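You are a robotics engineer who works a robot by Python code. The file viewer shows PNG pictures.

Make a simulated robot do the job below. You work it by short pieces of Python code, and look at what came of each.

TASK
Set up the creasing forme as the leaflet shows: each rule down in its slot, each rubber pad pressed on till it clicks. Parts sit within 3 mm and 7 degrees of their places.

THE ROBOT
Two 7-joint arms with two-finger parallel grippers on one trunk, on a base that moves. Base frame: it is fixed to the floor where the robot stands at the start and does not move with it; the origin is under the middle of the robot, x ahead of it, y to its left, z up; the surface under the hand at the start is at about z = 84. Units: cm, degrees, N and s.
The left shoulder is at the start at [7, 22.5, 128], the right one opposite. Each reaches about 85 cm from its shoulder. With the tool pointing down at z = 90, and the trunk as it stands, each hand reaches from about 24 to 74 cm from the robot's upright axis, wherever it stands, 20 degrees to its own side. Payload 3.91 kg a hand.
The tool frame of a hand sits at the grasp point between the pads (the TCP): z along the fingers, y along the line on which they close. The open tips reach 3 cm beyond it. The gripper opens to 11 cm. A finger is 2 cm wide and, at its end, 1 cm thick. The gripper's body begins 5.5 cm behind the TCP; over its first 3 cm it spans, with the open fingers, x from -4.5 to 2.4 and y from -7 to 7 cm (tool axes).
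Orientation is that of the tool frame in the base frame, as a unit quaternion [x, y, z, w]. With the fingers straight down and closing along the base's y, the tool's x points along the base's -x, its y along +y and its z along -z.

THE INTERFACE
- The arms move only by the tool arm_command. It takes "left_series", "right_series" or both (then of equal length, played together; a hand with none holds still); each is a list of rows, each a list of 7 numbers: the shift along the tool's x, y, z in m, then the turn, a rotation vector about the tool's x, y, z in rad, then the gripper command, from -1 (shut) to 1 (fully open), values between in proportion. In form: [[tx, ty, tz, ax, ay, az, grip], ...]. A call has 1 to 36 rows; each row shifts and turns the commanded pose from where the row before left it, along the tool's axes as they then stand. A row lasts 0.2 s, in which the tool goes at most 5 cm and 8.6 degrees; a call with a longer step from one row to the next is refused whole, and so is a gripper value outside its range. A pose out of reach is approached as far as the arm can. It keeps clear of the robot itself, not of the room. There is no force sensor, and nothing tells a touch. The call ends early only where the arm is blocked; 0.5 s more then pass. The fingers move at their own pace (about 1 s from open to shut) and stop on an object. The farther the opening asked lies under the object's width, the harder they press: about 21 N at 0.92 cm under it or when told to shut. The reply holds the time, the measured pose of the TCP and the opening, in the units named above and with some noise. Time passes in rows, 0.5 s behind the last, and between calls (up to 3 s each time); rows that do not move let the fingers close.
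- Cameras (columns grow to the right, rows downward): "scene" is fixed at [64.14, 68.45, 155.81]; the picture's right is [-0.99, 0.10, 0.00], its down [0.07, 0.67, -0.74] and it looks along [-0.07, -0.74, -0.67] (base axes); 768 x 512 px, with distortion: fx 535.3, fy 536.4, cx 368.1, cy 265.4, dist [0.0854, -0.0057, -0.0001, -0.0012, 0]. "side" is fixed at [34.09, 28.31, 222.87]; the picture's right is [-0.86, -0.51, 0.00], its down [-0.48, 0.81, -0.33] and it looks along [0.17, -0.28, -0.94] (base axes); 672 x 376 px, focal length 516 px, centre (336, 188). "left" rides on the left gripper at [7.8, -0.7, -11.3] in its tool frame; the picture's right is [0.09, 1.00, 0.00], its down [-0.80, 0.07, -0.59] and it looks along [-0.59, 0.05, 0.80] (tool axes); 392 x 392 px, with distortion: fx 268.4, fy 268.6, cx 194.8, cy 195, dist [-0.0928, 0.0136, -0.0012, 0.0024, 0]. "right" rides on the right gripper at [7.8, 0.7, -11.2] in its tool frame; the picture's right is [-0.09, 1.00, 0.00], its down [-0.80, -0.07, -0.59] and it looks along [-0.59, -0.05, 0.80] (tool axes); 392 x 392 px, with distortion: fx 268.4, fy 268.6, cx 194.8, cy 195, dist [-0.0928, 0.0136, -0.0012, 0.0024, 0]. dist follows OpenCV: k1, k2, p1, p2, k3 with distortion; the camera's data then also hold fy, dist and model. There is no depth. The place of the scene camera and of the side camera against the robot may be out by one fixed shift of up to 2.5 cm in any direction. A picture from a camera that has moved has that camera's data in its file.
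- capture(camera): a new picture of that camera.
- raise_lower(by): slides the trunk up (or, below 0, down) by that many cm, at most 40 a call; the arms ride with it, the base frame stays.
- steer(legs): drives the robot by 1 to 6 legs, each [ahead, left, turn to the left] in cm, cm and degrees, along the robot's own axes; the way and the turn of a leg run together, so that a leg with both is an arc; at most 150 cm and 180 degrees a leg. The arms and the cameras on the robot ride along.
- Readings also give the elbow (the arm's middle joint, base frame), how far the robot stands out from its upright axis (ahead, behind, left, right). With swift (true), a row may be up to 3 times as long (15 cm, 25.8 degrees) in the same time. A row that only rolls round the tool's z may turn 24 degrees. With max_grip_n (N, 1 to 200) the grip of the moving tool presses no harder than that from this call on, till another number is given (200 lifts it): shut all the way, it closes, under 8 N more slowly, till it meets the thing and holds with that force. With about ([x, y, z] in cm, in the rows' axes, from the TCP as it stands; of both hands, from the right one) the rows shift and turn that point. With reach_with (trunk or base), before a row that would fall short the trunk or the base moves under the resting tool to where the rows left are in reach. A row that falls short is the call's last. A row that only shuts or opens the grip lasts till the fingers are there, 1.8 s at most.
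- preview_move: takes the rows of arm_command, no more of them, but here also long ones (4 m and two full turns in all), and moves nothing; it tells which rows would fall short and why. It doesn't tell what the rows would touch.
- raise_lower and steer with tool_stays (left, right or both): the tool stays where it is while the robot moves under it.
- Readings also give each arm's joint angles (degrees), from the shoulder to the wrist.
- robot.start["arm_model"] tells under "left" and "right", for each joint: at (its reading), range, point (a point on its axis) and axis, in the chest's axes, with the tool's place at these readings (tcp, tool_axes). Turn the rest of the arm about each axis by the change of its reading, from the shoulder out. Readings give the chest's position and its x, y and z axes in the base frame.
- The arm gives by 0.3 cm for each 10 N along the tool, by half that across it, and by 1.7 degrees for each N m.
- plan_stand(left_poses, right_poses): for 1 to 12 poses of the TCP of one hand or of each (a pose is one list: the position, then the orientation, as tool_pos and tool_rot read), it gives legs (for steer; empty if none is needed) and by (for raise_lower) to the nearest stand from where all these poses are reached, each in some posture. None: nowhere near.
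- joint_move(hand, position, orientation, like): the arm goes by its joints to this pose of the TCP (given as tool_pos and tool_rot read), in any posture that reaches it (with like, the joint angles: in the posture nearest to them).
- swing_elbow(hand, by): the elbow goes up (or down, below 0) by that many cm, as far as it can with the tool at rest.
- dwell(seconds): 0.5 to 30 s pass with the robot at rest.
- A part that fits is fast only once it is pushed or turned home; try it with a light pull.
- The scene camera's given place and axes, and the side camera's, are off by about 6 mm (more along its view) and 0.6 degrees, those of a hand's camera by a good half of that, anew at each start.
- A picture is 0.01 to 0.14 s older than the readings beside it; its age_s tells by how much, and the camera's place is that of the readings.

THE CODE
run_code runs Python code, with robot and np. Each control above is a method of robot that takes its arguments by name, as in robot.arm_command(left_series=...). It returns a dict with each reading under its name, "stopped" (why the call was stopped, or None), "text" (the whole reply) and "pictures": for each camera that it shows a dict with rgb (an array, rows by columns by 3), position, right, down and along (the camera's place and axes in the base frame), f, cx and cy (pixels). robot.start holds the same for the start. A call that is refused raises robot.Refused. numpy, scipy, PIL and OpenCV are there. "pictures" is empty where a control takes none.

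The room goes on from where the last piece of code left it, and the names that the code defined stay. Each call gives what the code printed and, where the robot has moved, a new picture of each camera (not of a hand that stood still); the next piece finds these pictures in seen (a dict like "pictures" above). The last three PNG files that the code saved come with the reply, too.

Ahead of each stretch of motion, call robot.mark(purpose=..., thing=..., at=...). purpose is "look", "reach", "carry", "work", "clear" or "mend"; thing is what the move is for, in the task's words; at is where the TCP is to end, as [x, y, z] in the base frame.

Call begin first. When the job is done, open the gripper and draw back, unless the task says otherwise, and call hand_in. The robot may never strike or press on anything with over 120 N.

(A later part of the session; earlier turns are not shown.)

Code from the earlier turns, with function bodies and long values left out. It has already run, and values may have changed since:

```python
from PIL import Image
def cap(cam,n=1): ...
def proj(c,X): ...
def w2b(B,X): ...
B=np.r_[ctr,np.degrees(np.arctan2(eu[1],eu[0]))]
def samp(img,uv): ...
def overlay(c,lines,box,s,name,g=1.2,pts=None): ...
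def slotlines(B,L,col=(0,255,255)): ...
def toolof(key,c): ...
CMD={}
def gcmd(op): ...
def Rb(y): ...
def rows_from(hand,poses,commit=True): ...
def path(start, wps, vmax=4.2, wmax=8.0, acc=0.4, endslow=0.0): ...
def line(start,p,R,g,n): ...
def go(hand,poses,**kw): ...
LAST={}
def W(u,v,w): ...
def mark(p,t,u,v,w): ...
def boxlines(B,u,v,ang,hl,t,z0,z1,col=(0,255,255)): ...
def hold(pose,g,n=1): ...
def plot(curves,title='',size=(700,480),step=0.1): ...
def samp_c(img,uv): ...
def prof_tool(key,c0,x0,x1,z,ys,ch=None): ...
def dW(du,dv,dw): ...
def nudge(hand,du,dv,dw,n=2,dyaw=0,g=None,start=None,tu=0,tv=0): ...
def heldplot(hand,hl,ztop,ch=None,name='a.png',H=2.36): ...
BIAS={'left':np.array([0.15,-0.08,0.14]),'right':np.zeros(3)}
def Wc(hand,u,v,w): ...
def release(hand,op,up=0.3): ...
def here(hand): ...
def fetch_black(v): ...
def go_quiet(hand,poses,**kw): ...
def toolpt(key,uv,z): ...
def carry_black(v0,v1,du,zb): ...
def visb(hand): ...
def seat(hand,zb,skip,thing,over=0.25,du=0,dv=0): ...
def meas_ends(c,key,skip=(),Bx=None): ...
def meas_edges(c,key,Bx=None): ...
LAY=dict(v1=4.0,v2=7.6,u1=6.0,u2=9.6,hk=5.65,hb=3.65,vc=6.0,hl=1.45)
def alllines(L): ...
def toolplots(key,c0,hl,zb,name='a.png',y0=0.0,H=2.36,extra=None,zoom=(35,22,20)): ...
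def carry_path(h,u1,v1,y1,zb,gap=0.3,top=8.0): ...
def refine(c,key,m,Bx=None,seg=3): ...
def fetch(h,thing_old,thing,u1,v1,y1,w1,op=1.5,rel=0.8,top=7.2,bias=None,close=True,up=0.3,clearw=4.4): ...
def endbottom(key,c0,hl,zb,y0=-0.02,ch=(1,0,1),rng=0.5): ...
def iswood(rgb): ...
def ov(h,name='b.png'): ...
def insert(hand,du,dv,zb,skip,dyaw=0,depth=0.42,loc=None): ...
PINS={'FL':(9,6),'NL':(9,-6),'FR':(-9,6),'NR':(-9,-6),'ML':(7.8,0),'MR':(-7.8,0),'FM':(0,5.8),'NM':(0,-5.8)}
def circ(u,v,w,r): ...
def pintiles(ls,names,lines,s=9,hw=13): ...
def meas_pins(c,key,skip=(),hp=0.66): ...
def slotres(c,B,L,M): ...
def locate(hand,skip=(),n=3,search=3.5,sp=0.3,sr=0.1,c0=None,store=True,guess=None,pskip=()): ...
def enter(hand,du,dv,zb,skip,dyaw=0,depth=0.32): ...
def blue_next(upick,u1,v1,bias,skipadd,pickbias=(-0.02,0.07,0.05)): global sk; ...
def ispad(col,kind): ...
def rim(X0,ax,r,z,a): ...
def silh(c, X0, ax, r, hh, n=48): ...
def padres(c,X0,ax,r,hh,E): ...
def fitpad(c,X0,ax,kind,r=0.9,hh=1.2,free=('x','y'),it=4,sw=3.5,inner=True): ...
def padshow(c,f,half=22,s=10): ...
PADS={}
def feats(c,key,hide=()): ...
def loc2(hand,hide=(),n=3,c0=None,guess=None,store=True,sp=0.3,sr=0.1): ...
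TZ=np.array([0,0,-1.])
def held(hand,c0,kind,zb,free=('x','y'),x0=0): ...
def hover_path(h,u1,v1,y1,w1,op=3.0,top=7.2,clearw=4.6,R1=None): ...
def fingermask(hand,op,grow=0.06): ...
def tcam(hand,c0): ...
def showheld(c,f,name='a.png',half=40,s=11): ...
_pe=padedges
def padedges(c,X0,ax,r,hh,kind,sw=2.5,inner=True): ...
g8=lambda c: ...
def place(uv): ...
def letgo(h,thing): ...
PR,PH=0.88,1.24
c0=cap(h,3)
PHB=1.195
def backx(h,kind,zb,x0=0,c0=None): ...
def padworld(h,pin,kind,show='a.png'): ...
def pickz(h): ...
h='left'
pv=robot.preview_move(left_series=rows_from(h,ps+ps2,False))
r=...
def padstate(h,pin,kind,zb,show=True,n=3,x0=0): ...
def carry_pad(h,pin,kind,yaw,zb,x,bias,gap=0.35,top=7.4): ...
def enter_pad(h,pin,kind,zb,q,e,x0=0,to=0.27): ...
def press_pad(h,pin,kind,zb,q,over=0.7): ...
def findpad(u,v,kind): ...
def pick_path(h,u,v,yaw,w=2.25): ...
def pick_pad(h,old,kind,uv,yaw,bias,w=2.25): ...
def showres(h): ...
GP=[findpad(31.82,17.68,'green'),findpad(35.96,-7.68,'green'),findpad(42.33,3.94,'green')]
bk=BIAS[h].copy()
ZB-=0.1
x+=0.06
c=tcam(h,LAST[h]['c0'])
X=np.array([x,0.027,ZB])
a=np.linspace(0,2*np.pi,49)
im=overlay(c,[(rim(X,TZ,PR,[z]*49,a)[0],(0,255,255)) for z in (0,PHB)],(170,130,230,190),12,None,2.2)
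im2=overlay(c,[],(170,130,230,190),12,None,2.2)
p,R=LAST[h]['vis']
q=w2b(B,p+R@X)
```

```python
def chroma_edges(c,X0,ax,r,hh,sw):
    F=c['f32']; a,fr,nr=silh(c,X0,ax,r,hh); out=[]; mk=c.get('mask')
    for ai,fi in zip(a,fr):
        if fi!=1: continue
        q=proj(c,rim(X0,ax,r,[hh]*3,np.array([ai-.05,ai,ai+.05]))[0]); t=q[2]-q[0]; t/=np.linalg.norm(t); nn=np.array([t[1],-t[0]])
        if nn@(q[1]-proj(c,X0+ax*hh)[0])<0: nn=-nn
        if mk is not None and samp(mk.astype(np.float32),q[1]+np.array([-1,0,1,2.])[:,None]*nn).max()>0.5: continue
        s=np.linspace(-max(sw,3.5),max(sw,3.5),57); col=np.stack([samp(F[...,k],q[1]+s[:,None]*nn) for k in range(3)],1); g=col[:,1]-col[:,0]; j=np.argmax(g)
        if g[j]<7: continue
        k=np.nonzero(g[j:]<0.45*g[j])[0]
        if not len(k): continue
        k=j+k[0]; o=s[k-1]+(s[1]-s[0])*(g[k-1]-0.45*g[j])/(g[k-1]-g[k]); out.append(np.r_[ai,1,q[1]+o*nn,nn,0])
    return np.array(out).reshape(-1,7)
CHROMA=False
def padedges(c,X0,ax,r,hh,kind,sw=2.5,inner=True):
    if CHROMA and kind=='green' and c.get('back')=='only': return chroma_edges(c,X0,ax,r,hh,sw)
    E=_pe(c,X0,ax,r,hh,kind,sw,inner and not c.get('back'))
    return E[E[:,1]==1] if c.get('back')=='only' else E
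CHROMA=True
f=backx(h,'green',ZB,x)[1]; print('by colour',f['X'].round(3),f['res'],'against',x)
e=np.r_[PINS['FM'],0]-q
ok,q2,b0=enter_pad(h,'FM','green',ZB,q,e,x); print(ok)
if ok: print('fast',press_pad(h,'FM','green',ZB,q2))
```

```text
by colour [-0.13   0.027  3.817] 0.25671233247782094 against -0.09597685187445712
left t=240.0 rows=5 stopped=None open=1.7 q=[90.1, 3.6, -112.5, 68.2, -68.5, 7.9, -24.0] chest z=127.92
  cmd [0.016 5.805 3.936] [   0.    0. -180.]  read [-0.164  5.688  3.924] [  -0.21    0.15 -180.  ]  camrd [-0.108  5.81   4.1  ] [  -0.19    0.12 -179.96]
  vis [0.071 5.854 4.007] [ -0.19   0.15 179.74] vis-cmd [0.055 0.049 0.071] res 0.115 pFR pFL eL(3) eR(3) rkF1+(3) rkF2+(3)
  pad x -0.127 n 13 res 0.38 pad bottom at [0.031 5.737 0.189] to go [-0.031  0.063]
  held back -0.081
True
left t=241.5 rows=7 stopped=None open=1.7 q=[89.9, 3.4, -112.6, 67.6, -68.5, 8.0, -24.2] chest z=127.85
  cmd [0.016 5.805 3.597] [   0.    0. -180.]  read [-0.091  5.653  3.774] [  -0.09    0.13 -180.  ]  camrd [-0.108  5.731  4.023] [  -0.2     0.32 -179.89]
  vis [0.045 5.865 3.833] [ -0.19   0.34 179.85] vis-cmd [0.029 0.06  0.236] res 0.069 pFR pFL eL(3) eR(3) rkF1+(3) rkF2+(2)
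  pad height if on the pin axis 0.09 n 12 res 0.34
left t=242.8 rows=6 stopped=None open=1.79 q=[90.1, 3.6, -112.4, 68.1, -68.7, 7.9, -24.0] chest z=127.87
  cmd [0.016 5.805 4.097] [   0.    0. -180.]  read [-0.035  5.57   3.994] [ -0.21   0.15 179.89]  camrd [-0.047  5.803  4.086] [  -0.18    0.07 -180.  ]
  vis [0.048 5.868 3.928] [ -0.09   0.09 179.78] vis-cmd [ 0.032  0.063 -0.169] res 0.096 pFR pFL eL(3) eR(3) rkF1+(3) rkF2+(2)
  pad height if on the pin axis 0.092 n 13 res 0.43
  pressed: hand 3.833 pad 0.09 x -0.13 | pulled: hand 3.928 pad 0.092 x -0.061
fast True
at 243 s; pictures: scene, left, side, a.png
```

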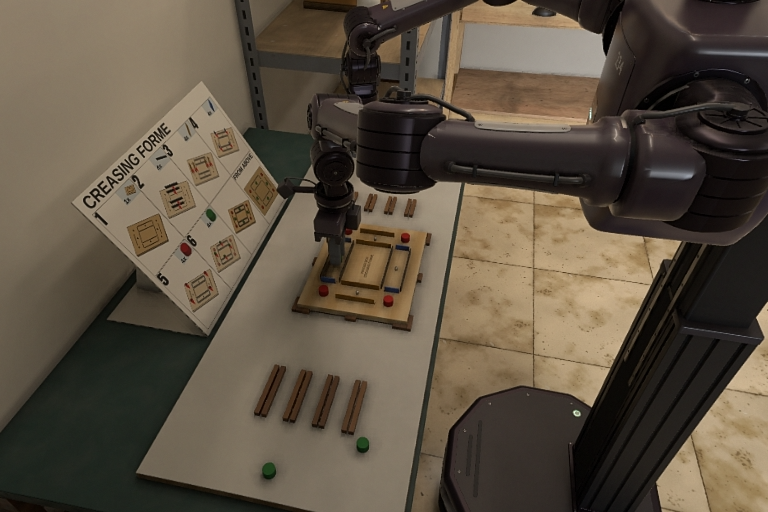

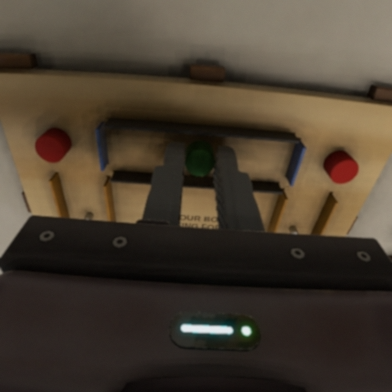

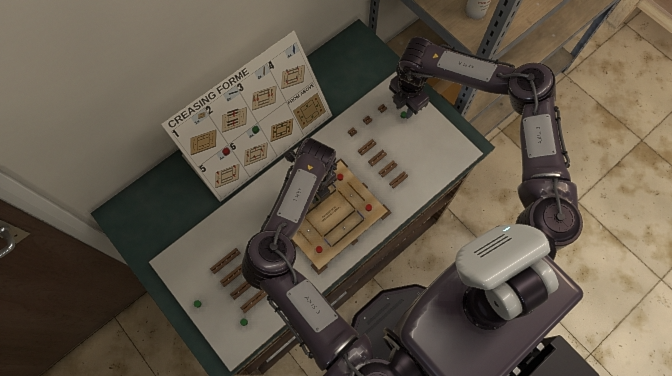

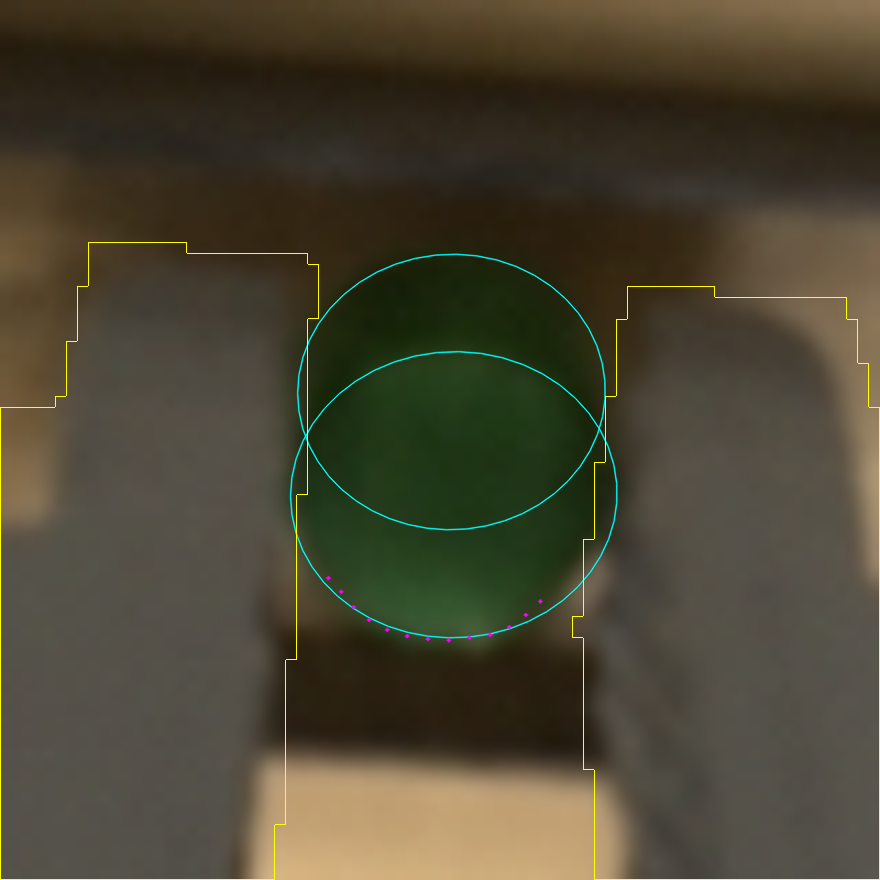

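```python
PADS['FM']='green'; CHROMA=False
uv=findpad(35.95,-7.68,'green'); assert uv is not None
ZB,x=pick_pad(h,'green','green',uv,-180,(0.08,0.17,0.1),w=2.25)
ZB-=0.08; x+=0.048; CHROMA=True
q,e,f=carry_pad(h,'NM','green',-180,ZB,x,(0.05,0.13,0.1)); HIDE='NM'; showres(h)
p,R=LAST[h]['vis']; q=w2b(B,p+R@np.array([x,0.027,ZB])); e=np.r_[PINS['NM'],0]-q; print('with the pick measure',q.round(3),e.round(3))
```

```text
scene [35.94 -7.69] 48
   side [35.89 -7.7 ] 48
  (t 243.8 open 2.4 stopped None [-0.05  5.65  4.1 ] )
left t=249.0 rows=19 stopped=None open=1.66 q=[97.1, 72.2, -123.4, 109.6, -63.8, -6.6, -54.9] chest z=127.9
  cmd [35.837 -7.863  2.15 ] [   0.    0. -180.]  read [35.682 -7.999  2.284] [ -0.11   0.02 179.89]  camrd [35.665 -7.882  2.273] [  -0.23    0.03 -179.99]
  heights 2.31 2.25 2.25
  zb 3.771 x 0.069 res 0.07
left t=253.5 rows=19 stopped=None open=1.66 q=[92.5, 10.9, -111.0, 98.0, -69.1, -0.6, -3.6] chest z=127.72
  cmd [-0.023 -6.047  4.641] [   0.    0. -180.]  read [-0.131 -6.133  4.774] [ -0.11   0.02 179.89]  camrd [-0.245 -5.956  4.838] [  -0.14   -0.02 -179.99]
  vis [-0.078 -5.923  4.734] [ -0.1   -0.09 179.76] vis-cmd [-0.055  0.124  0.093] res 0.097 pML pMR pNR pNL eN(7) eL(1) eR(1) rkN1+(3) rkN2+(4)
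  pad x 0.079 n 13 res 0.18 pad bottom at [-0.112 -5.85   1.043] to go [0.112 0.05 ]
{'pML': [0.02, -0.01], 'pMR': [-0.01, -0.02], 'pNR': [-0.0, 0.01], 'pNL': [-0.0, 0.02], 'eN': -0.012, 'eL': -0.019, 'eR': 0.007, 'rkN1+': 0.166, 'rkN2+': 0.149}
with the pick measure [-0.112 -5.812  1.043] [ 0.112  0.012 -1.043]
at 254 s; pictures: scene, left, side, c.png, a.png, b.png
```

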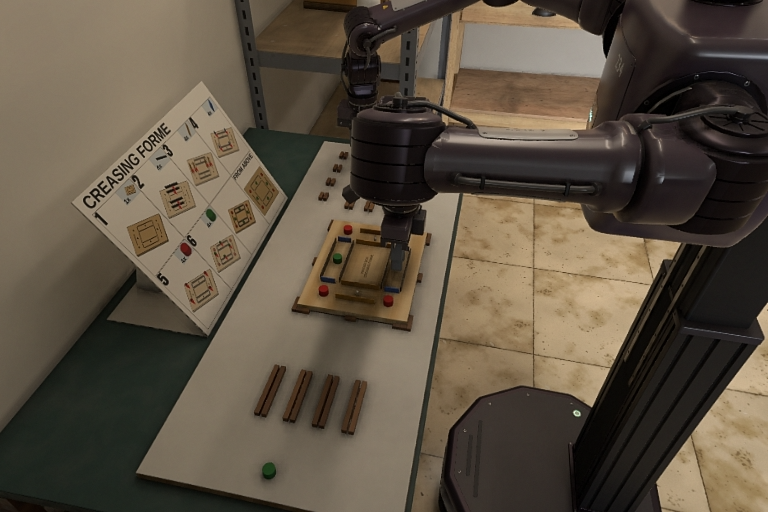

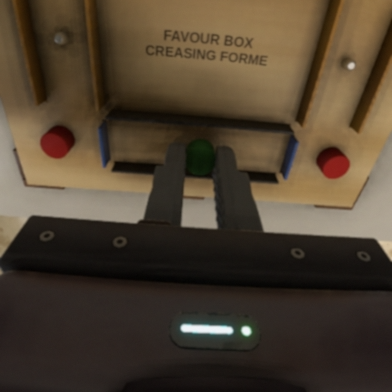

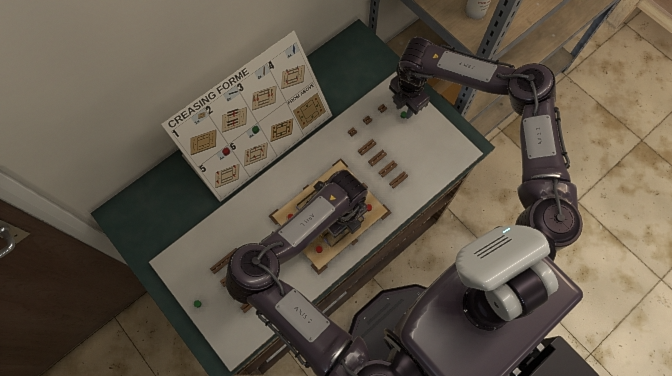

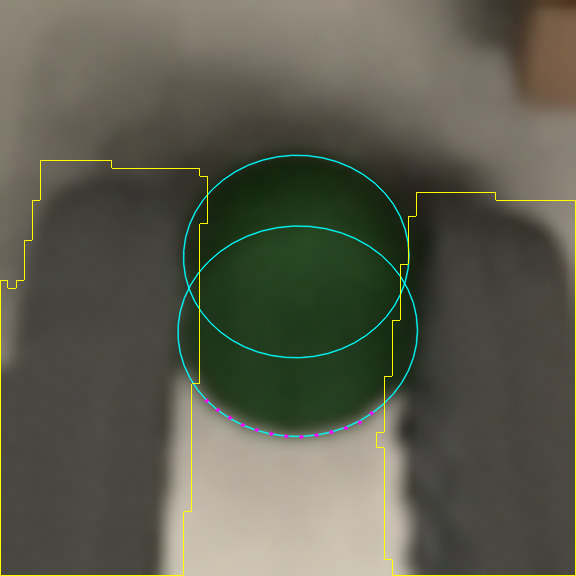

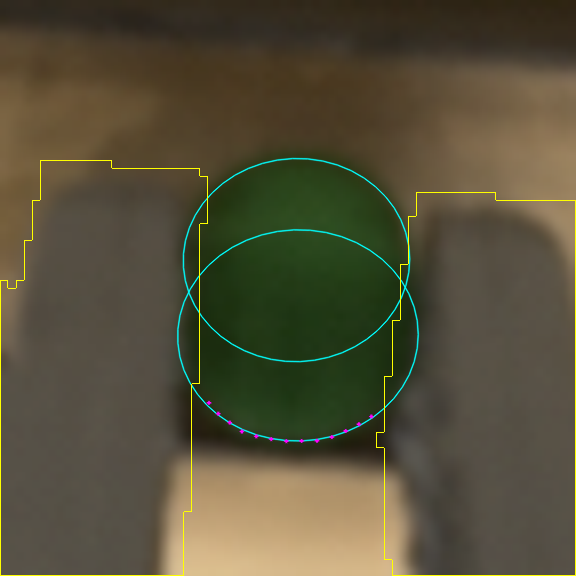

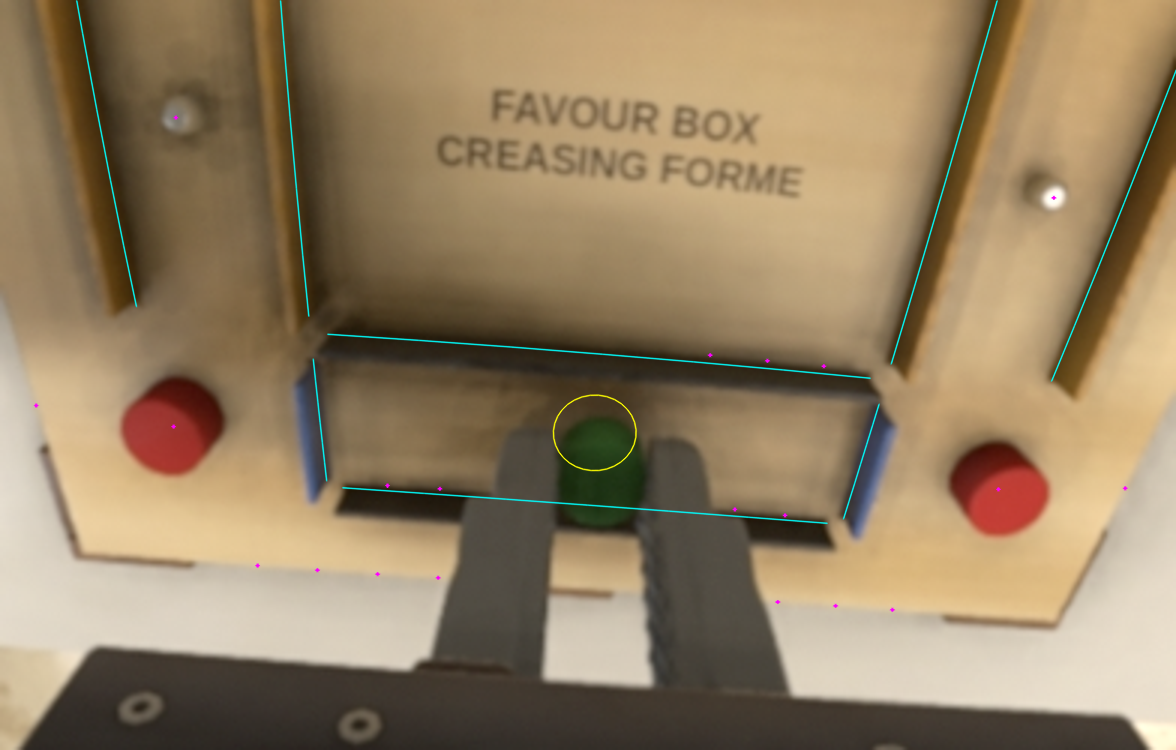

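```python
ok,q2,b0=enter_pad(h,'NM','green',ZB,q,np.array([0.1,0.012,0]),x); print(ok)
if ok: print('fast',press_pad(h,'NM','green',ZB,q2))
```

```text
left t=254.7 rows=5 stopped=None open=1.66 q=[91.6, 11.0, -111.7, 97.4, -68.3, -1.3, -4.3] chest z=127.71
  cmd [ 0.077 -6.035  3.868] [   0.    0. -180.]  read [-0.105 -6.057  3.904] [ -0.24  -0.08 180.  ]  camrd [-0.219 -6.06   4.082] [ -0.23  -0.11 179.95]
  vis [ 0.079 -5.928  3.985] [ -0.22  -0.16 179.74] vis-cmd [0.002 0.107 0.117] res 0.116 pML pMR pNR pNL eN(6) rkN1+(3) rkN2+(4)
  pad x 0.085 n 13 res 0.29 pad bottom at [ 0.038 -5.854  0.294] to go [-0.038  0.054]
  held back 0.024
True
left t=256.3 rows=7 stopped=None open=1.66 q=[91.2, 10.9, -111.9, 97.1, -68.0, -1.7, -4.4] chest z=127.62
  cmd [ 0.077 -6.035  3.424] [   0.    0. -180.]  read [-0.09  -6.168  3.654] [  -0.23    0.04 -180.  ]  camrd [-0.202 -5.945  3.684] [ -0.31   0.1  179.96]
  vis [ 0.041 -5.952  3.564] [ -0.22   0.05 179.8 ] vis-cmd [-0.036  0.082  0.14 ] res 0.124 pML pMR pNR pNL eN(6) rkN1+(3) rkN2+(2)
  pad height if on the pin axis 0.039 n 11 res 0.44
left t=257.8 rows=6 stopped=None open=1.79 q=[91.5, 11.0, -111.6, 97.6, -68.4, -1.6, -4.1] chest z=127.76
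  cmd [ 0.077 -6.035  3.924] [   0.    0. -180.]  read [-0.029 -6.051  3.874] [ -0.11   0.02 180.  ]  camrd [-0.09  -5.931  3.981] [  -0.24    0.19 -179.98]
  vis [ 0.043 -5.931  3.867] [ -0.27   0.18 179.91] vis-cmd [-0.034  0.104 -0.056] res 0.102 pML pMR pNR pNL eN(6) rkN1+(3) rkN2+(3)
  pad height if on the pin axis -0.018 n 14 res 0.51
  pressed: hand 3.564 pad 0.039 x 0.049 | pulled: hand 3.867 pad -0.018 x 0.239
fast True
at 258 s; pictures: scene, left, side, a.png
```

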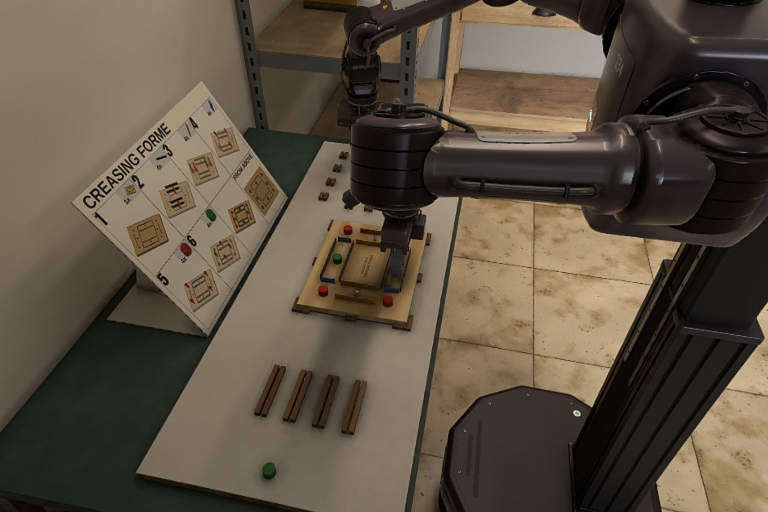

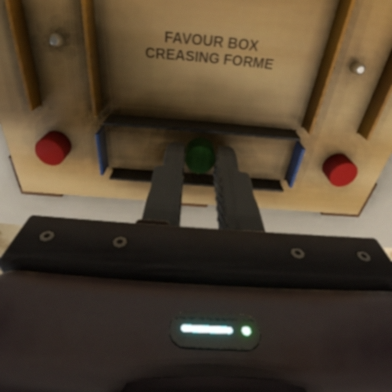

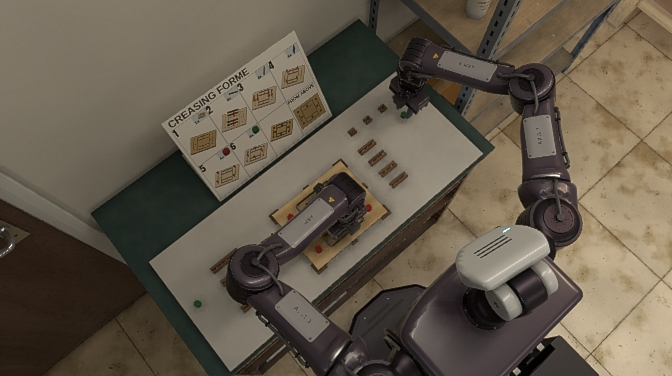

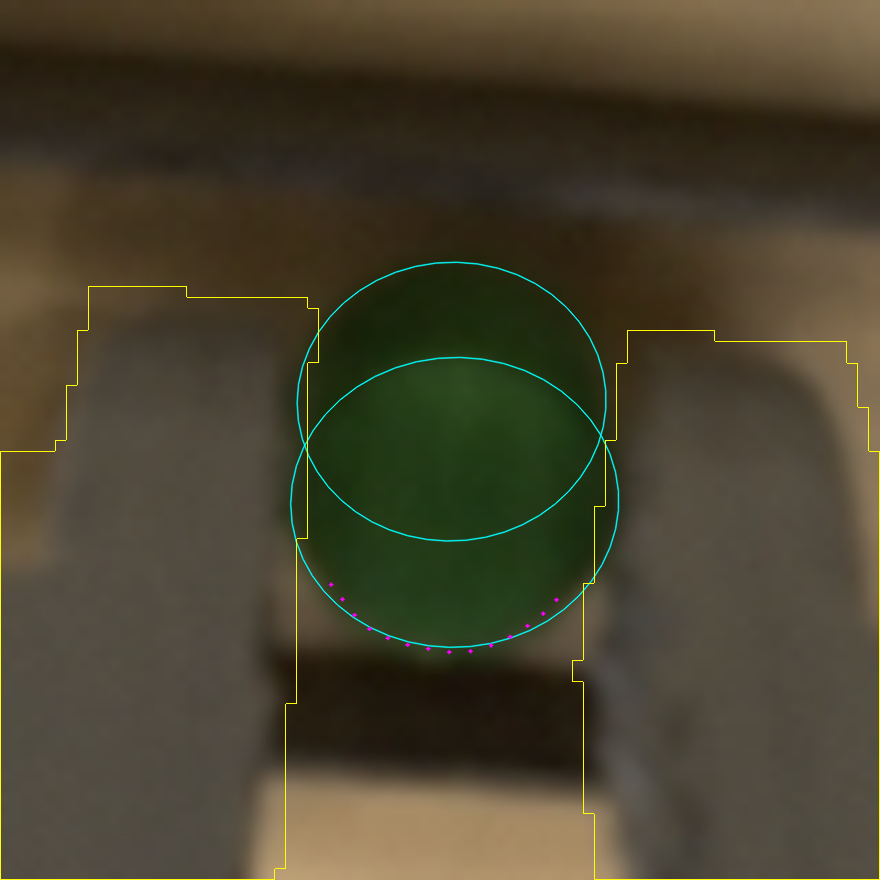

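```python
PADS['NM']='green'; CHROMA=False
uv=findpad(42.31,3.95,'green'); assert uv is not None
ZB,x=pick_pad(h,'green','green',uv,-90,(0.17,0.04,0.1),w=2.25)
ZB-=0.07; x+=0.042; CHROMA=True
q,e,f=carry_pad(h,'ML','green',-90,ZB,x,(0.12,0.08,0.12)); HIDE='ML'; showres(h)
p,R=LAST[h]['vis']; q=w2b(B,p+R@np.array([x,0.027,ZB])); e=np.r_[PINS['ML'],0]-q; print('with the pick measure',q.round(3),e.round(3))
```

```text
scene [42.34  3.95] 37
   side [42.29  3.94] 48
  (t 259.2 open 2.4 stopped None [-0.04 -6.08  3.92] )
left t=264.8 rows=21 stopped=None open=1.71 q=[92.9, 57.2, -119.4, 76.9, -63.7, 7.5, 20.7] chest z=127.77
  cmd [42.143  3.906  2.15 ] [  0.   0. -90.]  read [42.017  3.711  2.204] [ -0.16   0.03 -90.32]  camrd [42.098  3.919  2.21 ] [ -0.19   0.05 -90.09]
  heights 2.23 2.19 2.25
  zb 3.723 x -0.179 res 0.07
left t=269.3 rows=18 stopped=None open=1.71 q=[92.6, 22.0, -112.9, 93.5, -67.7, 1.0, 70.9] chest z=128.17
  cmd [ 7.817 -0.107  4.583] [  0.   0. -90.]  read [ 7.73  -0.163  4.614] [ -0.16   0.03 -90.32]  camrd [ 7.881 -0.033  4.862] [ -0.21  -0.03 -90.14]
  vis [ 7.848 -0.192  4.74 ] [ -0.15   0.01 -90.2 ] vis-cmd [ 0.031 -0.085  0.157] res 0.086 pNL pFL eN(5) eF(5) rkF2-(3) rkN2+(3)
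  pad x -0.063 n 13 res 0.14 pad bottom at [ 7.776 -0.165  1.087] to go [0.024 0.165]
{'pNL': [0.0, 0.0], 'pFL': [0.0, -0.02], 'eN': 0.004, 'eF': -0.026, 'rkF2-': 0.143, 'rkN2+': 0.157}
with the pick measure [ 7.702 -0.165  1.088] [ 0.098  0.165 -1.088]
at 269 s; pictures: scene, left, side, c.png, a.png, b.png
```

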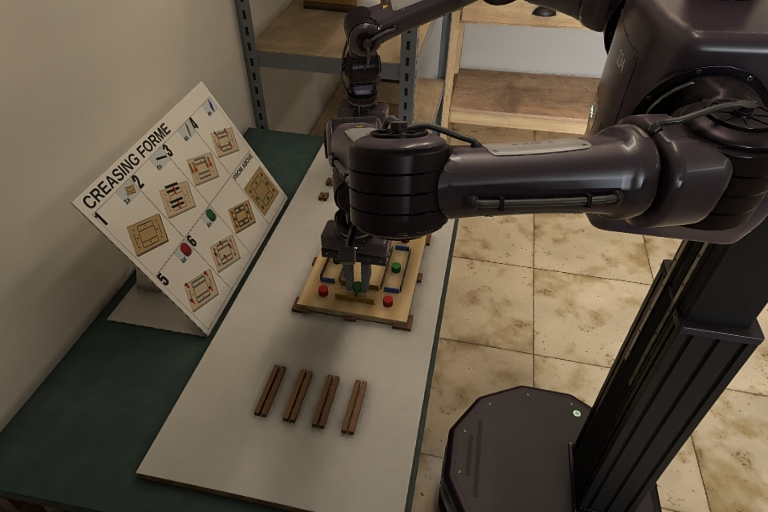

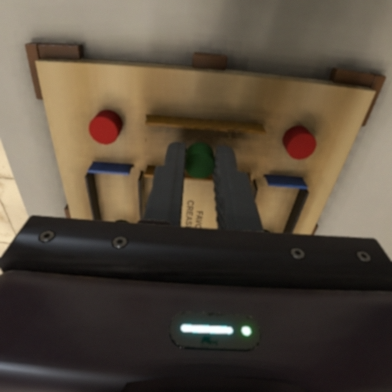

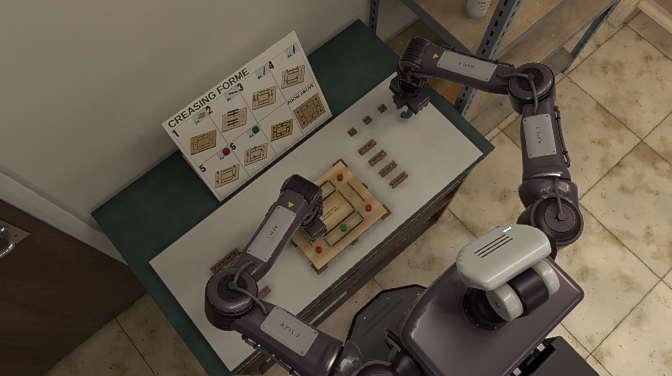

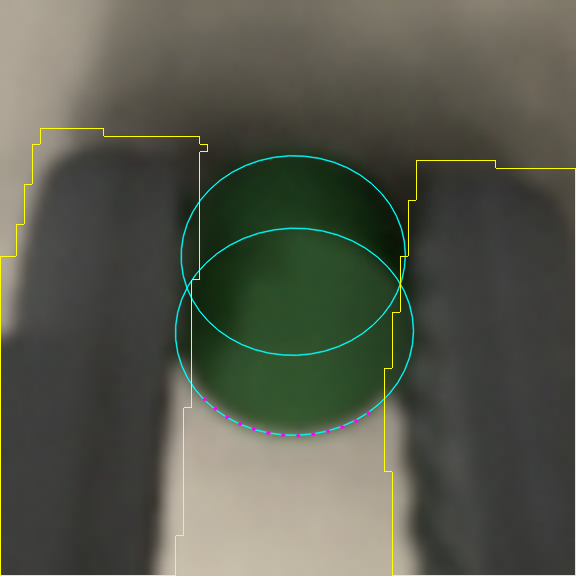

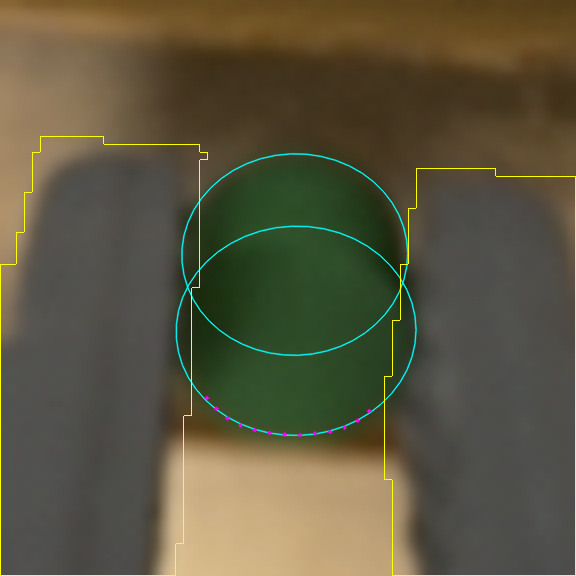

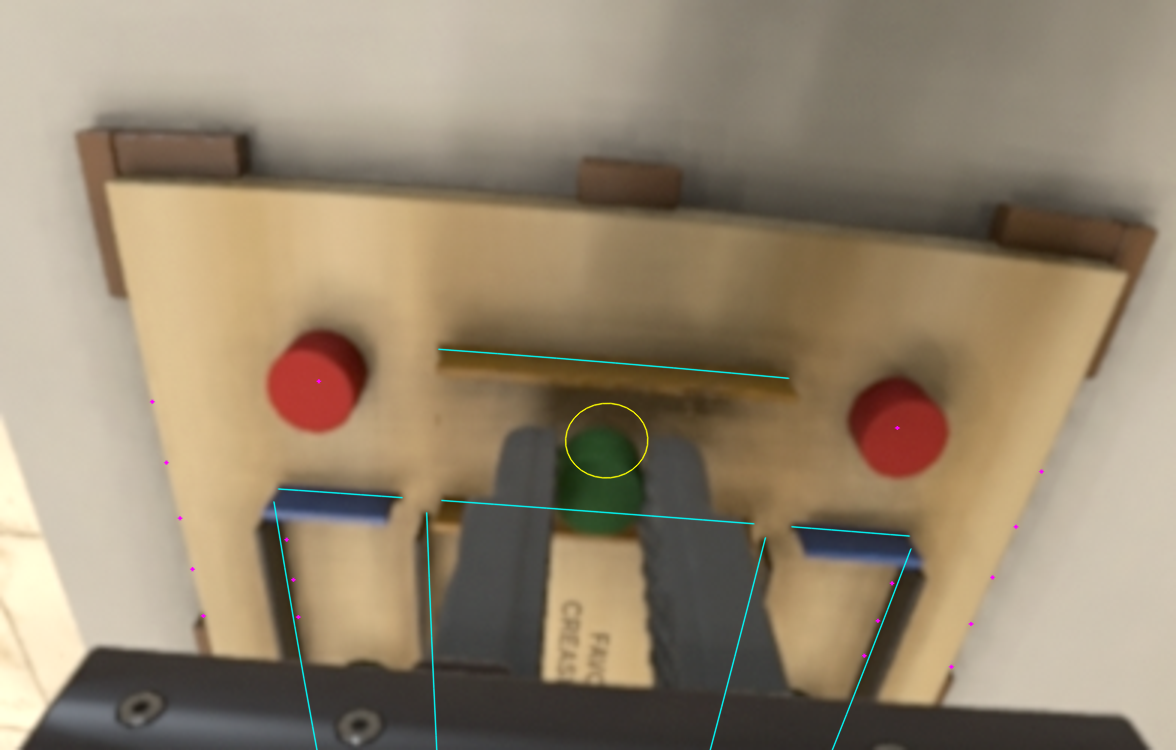

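```python
ok,q2,b0=enter_pad(h,'ML','green',ZB,q,np.array([0.08,0.155,0]),x); print(ok)
if ok: print('fast',press_pad(h,'ML','green',ZB,q2))
```

```text
left t=270.4 rows=5 stopped=None open=1.71 q=[91.9, 22.0, -113.2, 92.7, -67.0, 0.5, 70.3] chest z=128.16
  cmd [7.897 0.048 3.765] [  0.   0. -90.]  read [ 7.702 -0.026  4.154] [ -0.32   0.05 -90.32]  camrd [ 7.989 -0.032  4.146] [ -0.23   0.05 -90.2 ]
  vis [ 7.939 -0.047  4.096] [ -0.17   0.07 -90.24] vis-cmd [ 0.042 -0.095  0.331] res 0.075 pNL pFL eN(5) eF(5) rkF2-(3) rkN2+(2)
  pad x -0.089 n 13 res 0.19 pad bottom at [ 7.839 -0.016  0.443] to go [-0.039  0.016]
  held back 0.173
False
at 270 s; pictures: scene, left, side
```

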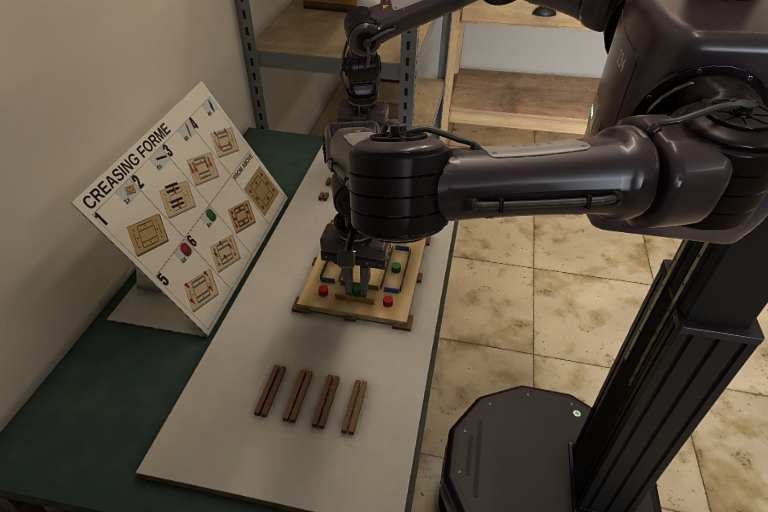

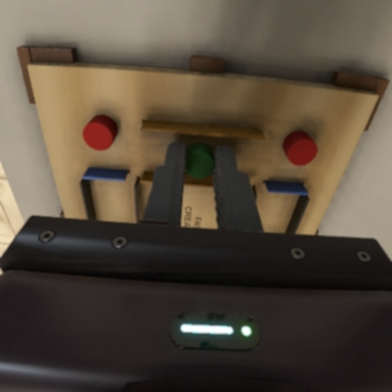

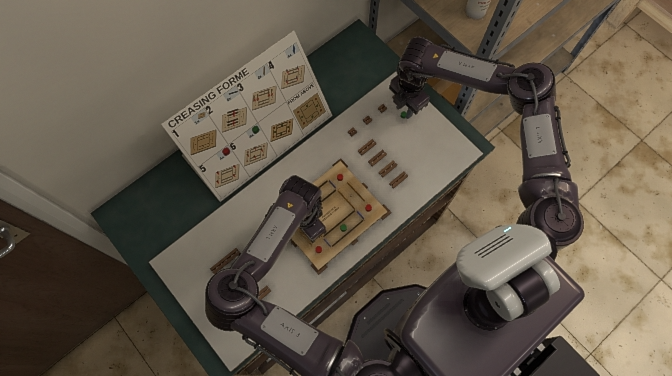

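```python
def press_pad(h,pin,kind,zb,q,over=0.7,du=0,dv=0):
    u,v,w=visb(h); mark('work',kind+' pad',u,v,zb)
    a=nudge(h,du,dv,-0.2,1); a+=nudge(h,0,0,-(q[2]+over-0.2),3,start=a[-1]); a+=hold(a[-1],-1,2); a+=nudge(h,0,0,over-0.15,2,start=a[-1]); go(h,a); loc2(h,(pin,),n=2); w1=visb(h)[2]; z1=padworld(h,pin,kind,'b.png'); x1=backx(h,kind,zb)[1]['X'][0]
    if z1>0.22: print('not home',z1); return False
    a=hold(CMD[h],-1,2); a+=nudge(h,0,0,0.5,3,start=a[-1]); a+=hold(a[-1],-1); go(h,a,max_grip_n=1); loc2(h,(pin,),n=2); z2=padworld(h,pin,kind); x2=backx(h,kind,zb)[1]['X'][0]
    print('  pressed: hand',round(w1,3),'pad',round(z1,3),'x',round(x1,3),'| pulled: hand',round(visb(h)[2],3),'pad',round(z2,3),'x',round(x2,3))
    return abs(z2-z1)<0.1 and z1<0.17
print('fast',press_pad(h,'ML','green',ZB,np.array([0,0,0.29]),du=-0.04,dv=0.025))
```

```text
left t=272.2 rows=8 stopped=None open=1.7 q=[91.1, 21.5, -113.4, 91.9, -66.7, 0.3, 69.8] chest z=128.12
  cmd [7.857 0.073 3.325] [  0.   0. -90.]  read [ 7.712 -0.03   3.364] [ -0.19  -0.13 -90.32]  camrd [ 7.811 -0.023  3.517] [ -0.18  -0.05 -90.23]
  vis [ 7.869 -0.028  3.422] [ -0.12  -0.06 -90.27] vis-cmd [ 0.013 -0.101  0.096] res 0.088 pNL pFL eN(4) eF(4) rkF2-(2) rkN2+(1)
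  pad height if on the pin axis -0.005 n 12 res 0.11
left t=273.6 rows=6 stopped=None open=1.76 q=[93.0, 21.5, -114.4, 93.2, -66.5, 1.3, 71.3] chest z=127.88
  cmd [7.857 0.073 3.825] [  0.   0. -90.]  read [ 7.784 -0.128  4.024] [  0.     0.   -90.16]  camrd [8.056 0.067 3.991] [  0.1    0.11 -89.95]
  vis [ 7.99  -0.042  3.86 ] [  0.15   0.11 -90.01] vis-cmd [ 0.133 -0.115  0.034] res 0.07 pNL pFL eN(5) eF(5) rkF2-(2) rkN2+(2)
  pad height if on the pin axis -0.009 n 14 res 0.19
  pressed: hand 3.422 pad -0.005 x -0.209 | pulled: hand 3.86 pad -0.009 x -0.061
fast True
at 274 s; pictures: scene, side, b.png, a.png
```

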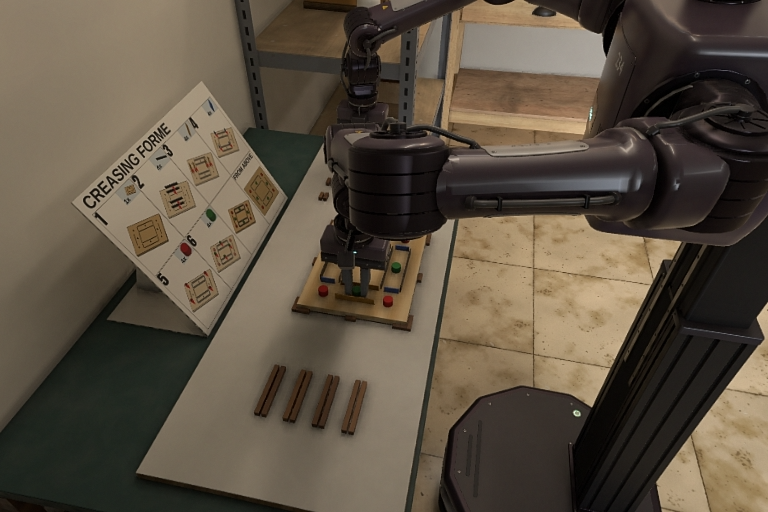

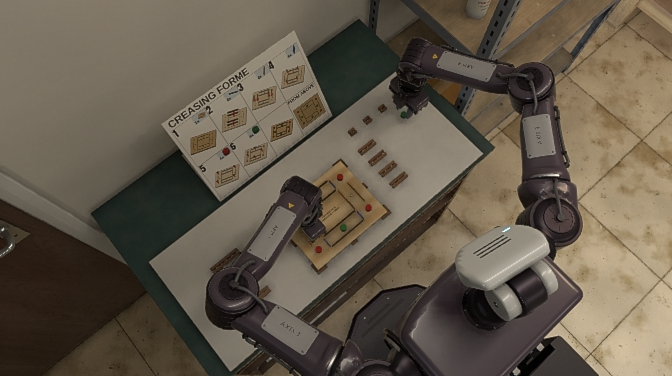

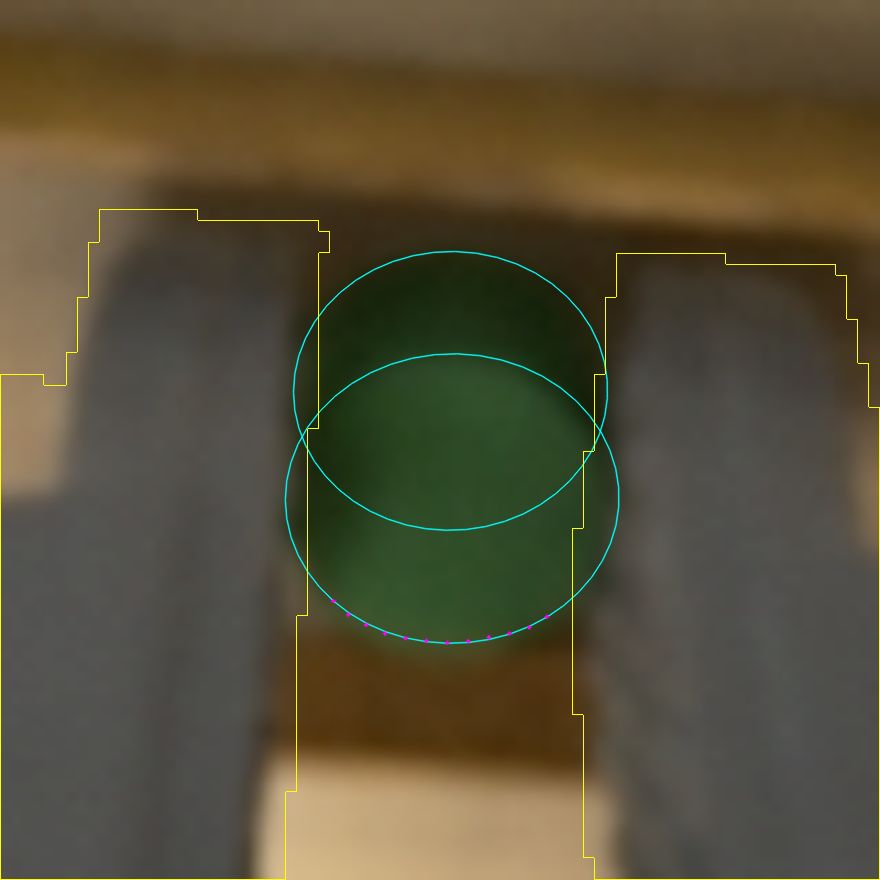

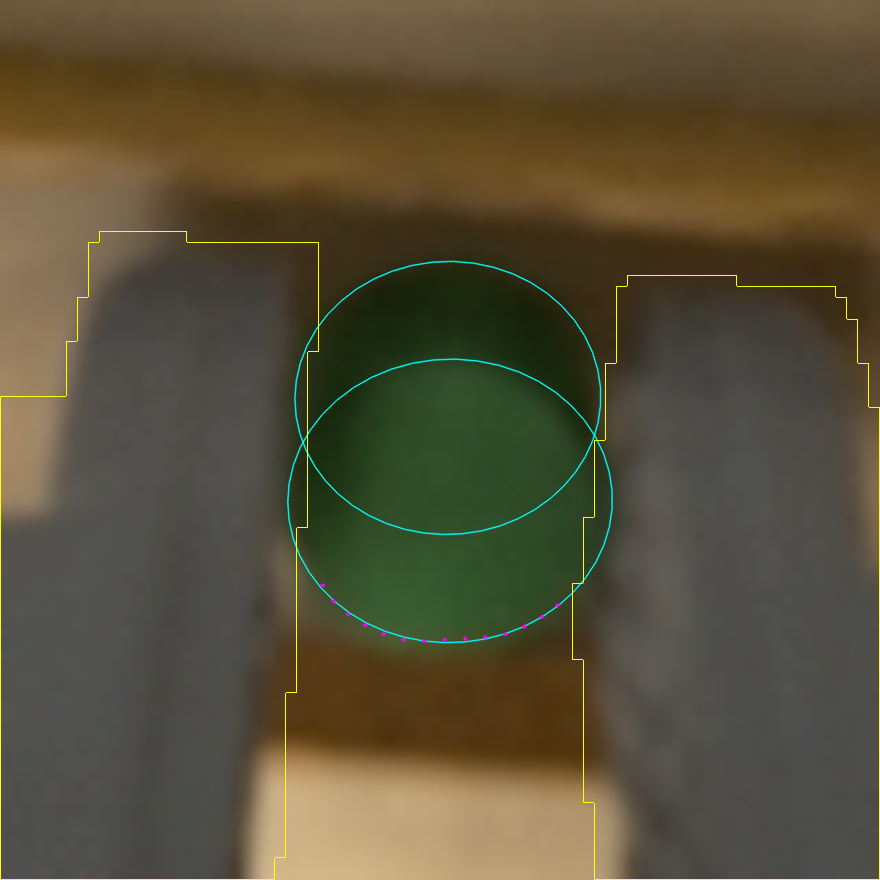

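```python
PADS['ML']='green'; CHROMA=False
h='left'; u0,v0,w0=w2b(B,CMD[h][0]); R0=CMD[h][1]; g0=gcmd(2.4); g1=gcmd(5)
mark('clear','green pad',28,-24,14); go_quiet(h,hold(CMD[h],g0,2))
a=line(CMD[h],W(u0,v0,5.0),R0,g0,1); a+=path(a[-1],[(W(u0+.1,v0-.1,6.4),R0,g0),(W(11,-3.8,9.5),R0,g1),(W(28,-24,14),R0,g1)],vmax=4,acc=0.4)
pv=robot.preview_move(left_series=rows_from(h,a,False))['text']; print(pv[:200]); assert 'every row' in pv
r=go(h,a,max_grip_n=200)
h='right'; print('right read',w2b(B,r['right_tool_pos']).round(2),'cmd',w2b(B,CMD[h][0]).round(2))
c0=cap(h,3); print(w2b(B,toolof('R',c0)[0]).round(2)); c,f=held(h,c0,'green',5.8); held(h,c0,'green',5.8,free=('x','y','z')); showheld(c,f,half=36,s=8)
```

```text
(t 275.4 open 2.31 stopped None [7.84 0.01 3.95] )
left hand would fall short: row 10, 11, 12 (row 10: joint 4, 5 at its end (1 is at the shoulder); short by 3.6 cm and 0.0 degrees; the last pose is in reach with the trunk moved by 10.0 cm; with reach
Traceback (most recent call last):
  File "code128", line 5, in <module>
    pv=robot.preview_move(left_series=rows_from(h,a,False))['text']; print(pv[:200]); assert 'every row' in pv
                                                                                             ^^^^^^^^^^^^^^^^^
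AssertionError
at 275 s; pictures: scene, left, side
```

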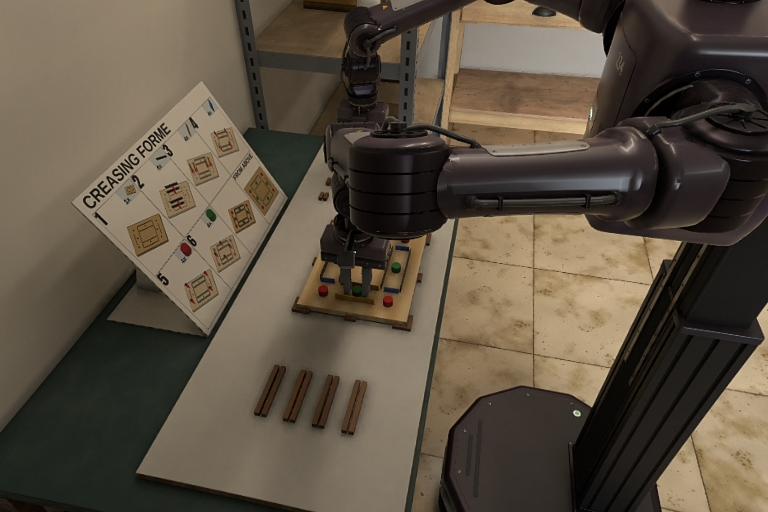

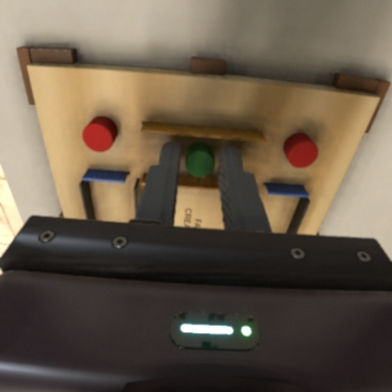

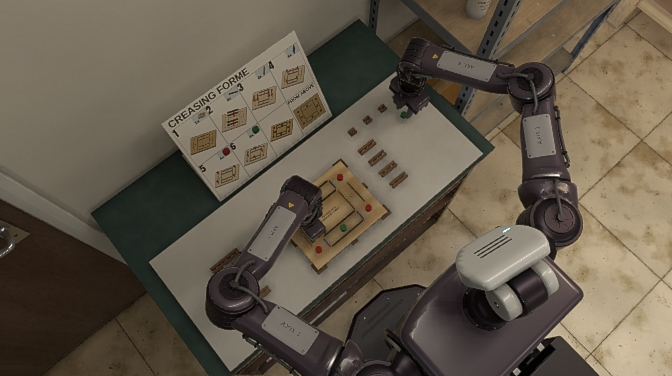

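```python
h='left'
for tgt in ((37,-16,12),(36,-13,12),(28,-13.4,13)):
    a=line(CMD[h],W(u0,v0,5.0),R0,g0,1); a+=path(a[-1],[(W(u0+.1,v0-.05,6.4),R0,g0),(W(12,-2.3,9.2),R0,g1),(W(*tgt),R0,g1)],vmax=4,acc=0.4)
    pv=robot.preview_move(left_series=rows_from(h,a,False))['text']; print(tgt,pv[:200])
    if 'every row' in pv: break
assert 'every row' in pv
mark('clear','green pad',*tgt); r=go(h,a,max_grip_n=200)
h='right'; print('right read',w2b(B,r['right_tool_pos']).round(2),'cmd',w2b(B,CMD[h][0]).round(2))
c0=cap(h,3); print(w2b(B,toolof('R',c0)[0]).round(2)); c,f=held(h,c0,'green',5.8); held(h,c0,'green',5.8,free=('x','y','z')); showheld(c,f,half=36,s=8)
```

```text
(37, -16, 12) left hand would fall short: row 11, 12 (row 11: joint 3, 5 at its end (1 is at the shoulder); short by 0.8 cm and 0.0 degrees; another posture of the arm reaches the last pose; with reach_with the rob
(36, -13, 12) every row is in reach
left t=278.7 rows=11 stopped=None open=5.05 q=[110.7, 86.9, -116.8, 126.1, -84.2, -2.9, 38.7] chest z=127.92
  cmd [ 36. -13.  12.] [  0.   0. -90.]  read [ 36.005 -12.984  12.034] [  0.16  -0.03 -90.07]  camrd [ 36.046 -12.884  12.096] [  0.14   0.05 -90.  ]
right read [-36.9    9.01   4.35] cmd [-36.75   9.17   4.23]
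[-36.74   9.06   4.26]
  pad in tool [0.028 0.07  5.8  ] r 0.88 h 1.24 n 60 res 0.16
  pad in tool [0.099 0.073 5.645] r 0.88 h 1.24 n 60 res 0.17
at 279 s; pictures: scene, left, side, a.png
```

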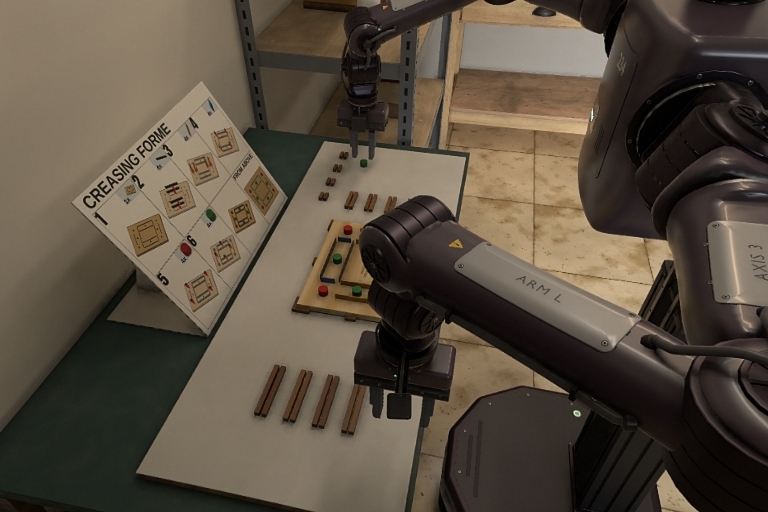

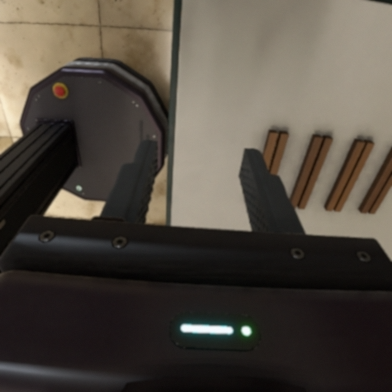

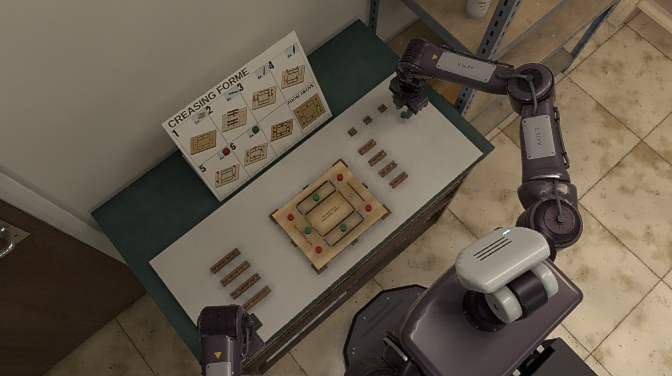

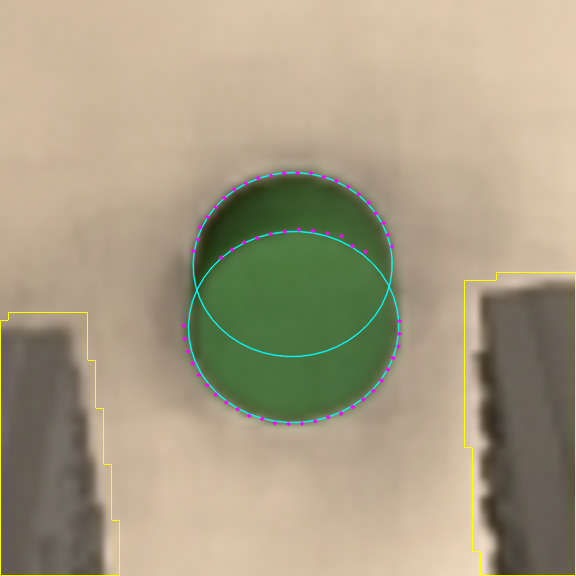

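```python
h='right'; mark('reach','green pad',-36.83,9.15,2.3)
a=nudge(h,-0.03,-0.095,-1.2,2); a+=nudge(h,0,0,-0.83,2,start=a[-1]); a+=hold(a[-1],a[-1][2])+hold(a[-1],-1); r=go(h,a,max_grip_n=200)
ZB=pickz(h); LAST[h]['c0']=cap(h,3); c,f=backx(h,'green',ZB); x=f['X'][0]; print('zb',ZB,'x',x,f['res']); showheld(c,f,'c.png',half=36,s=8)
assert 1.6<r['right_opening']<1.85 and abs(x)<0.4
ZB-=0.05; x+=0.03; CHROMA=True
q,e,f=carry_pad(h,'MR','green',90,ZB,x,(0.03,0.15,0.1)); HIDE='MR'; showres(h)
p,R=LAST[h]['vis']; q=w2b(B,p+R@np.array([x,-0.025,ZB])); e=np.r_[PINS['MR'],0]-q; print('with the pick measure',q.round(3),e.round(3))
```

```text
right t=280.5 rows=6 stopped=None open=1.7 q=[89.1, 45.0, -115.2, 65.7, -65.8, 9.8, 23.3] chest z=127.91
  cmd [-36.78    9.075   2.2  ] [ 0.  0. 90.]  read [-36.62    8.995   2.244] [ 0.16 -0.03 89.84]  camrd [-36.767   9.023   2.208] [ 0.18 -0.06 89.73]
  heights 2.26 2.28 2.27
zb 3.7711018386410475 x -0.07714752003842293 0.09580866220266814
right t=284.8 rows=17 stopped=None open=1.7 q=[91.3, 23.4, -110.5, 93.3, -69.8, 0.0, 69.9] chest z=127.83
  cmd [-7.877 -0.175  4.671] [ 0.  0. 90.]  read [-7.869 -0.008  4.694] [ 0.16 -0.03 89.84]  camrd [-7.78  -0.103  4.743] [ 0.14 -0.   89.8 ]
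  vis [-7.942 -0.004  4.782] [ 0.08  0.08 89.83] vis-cmd [-0.065  0.171  0.111] res 0.066 pFR pNR eN(5) eF(5) rkF2-(3) rkN2+(3)
  pad x 0.047 n 14 res 0.18 pad bottom at [-7.984  0.026  1.061] to go [ 0.184 -0.026]
{'pFR': [-0.0, -0.01], 'pNR': [0.0, 0.01], 'eN': 0.006, 'eF': -0.025, 'rkF2-': 0.148, 'rkN2+': 0.159}
with the pick measure [-7.89   0.026  1.061] [ 0.09  -0.026 -1.061]
at 285 s; pictures: scene, right, side, c.png, a.png, b.png
```

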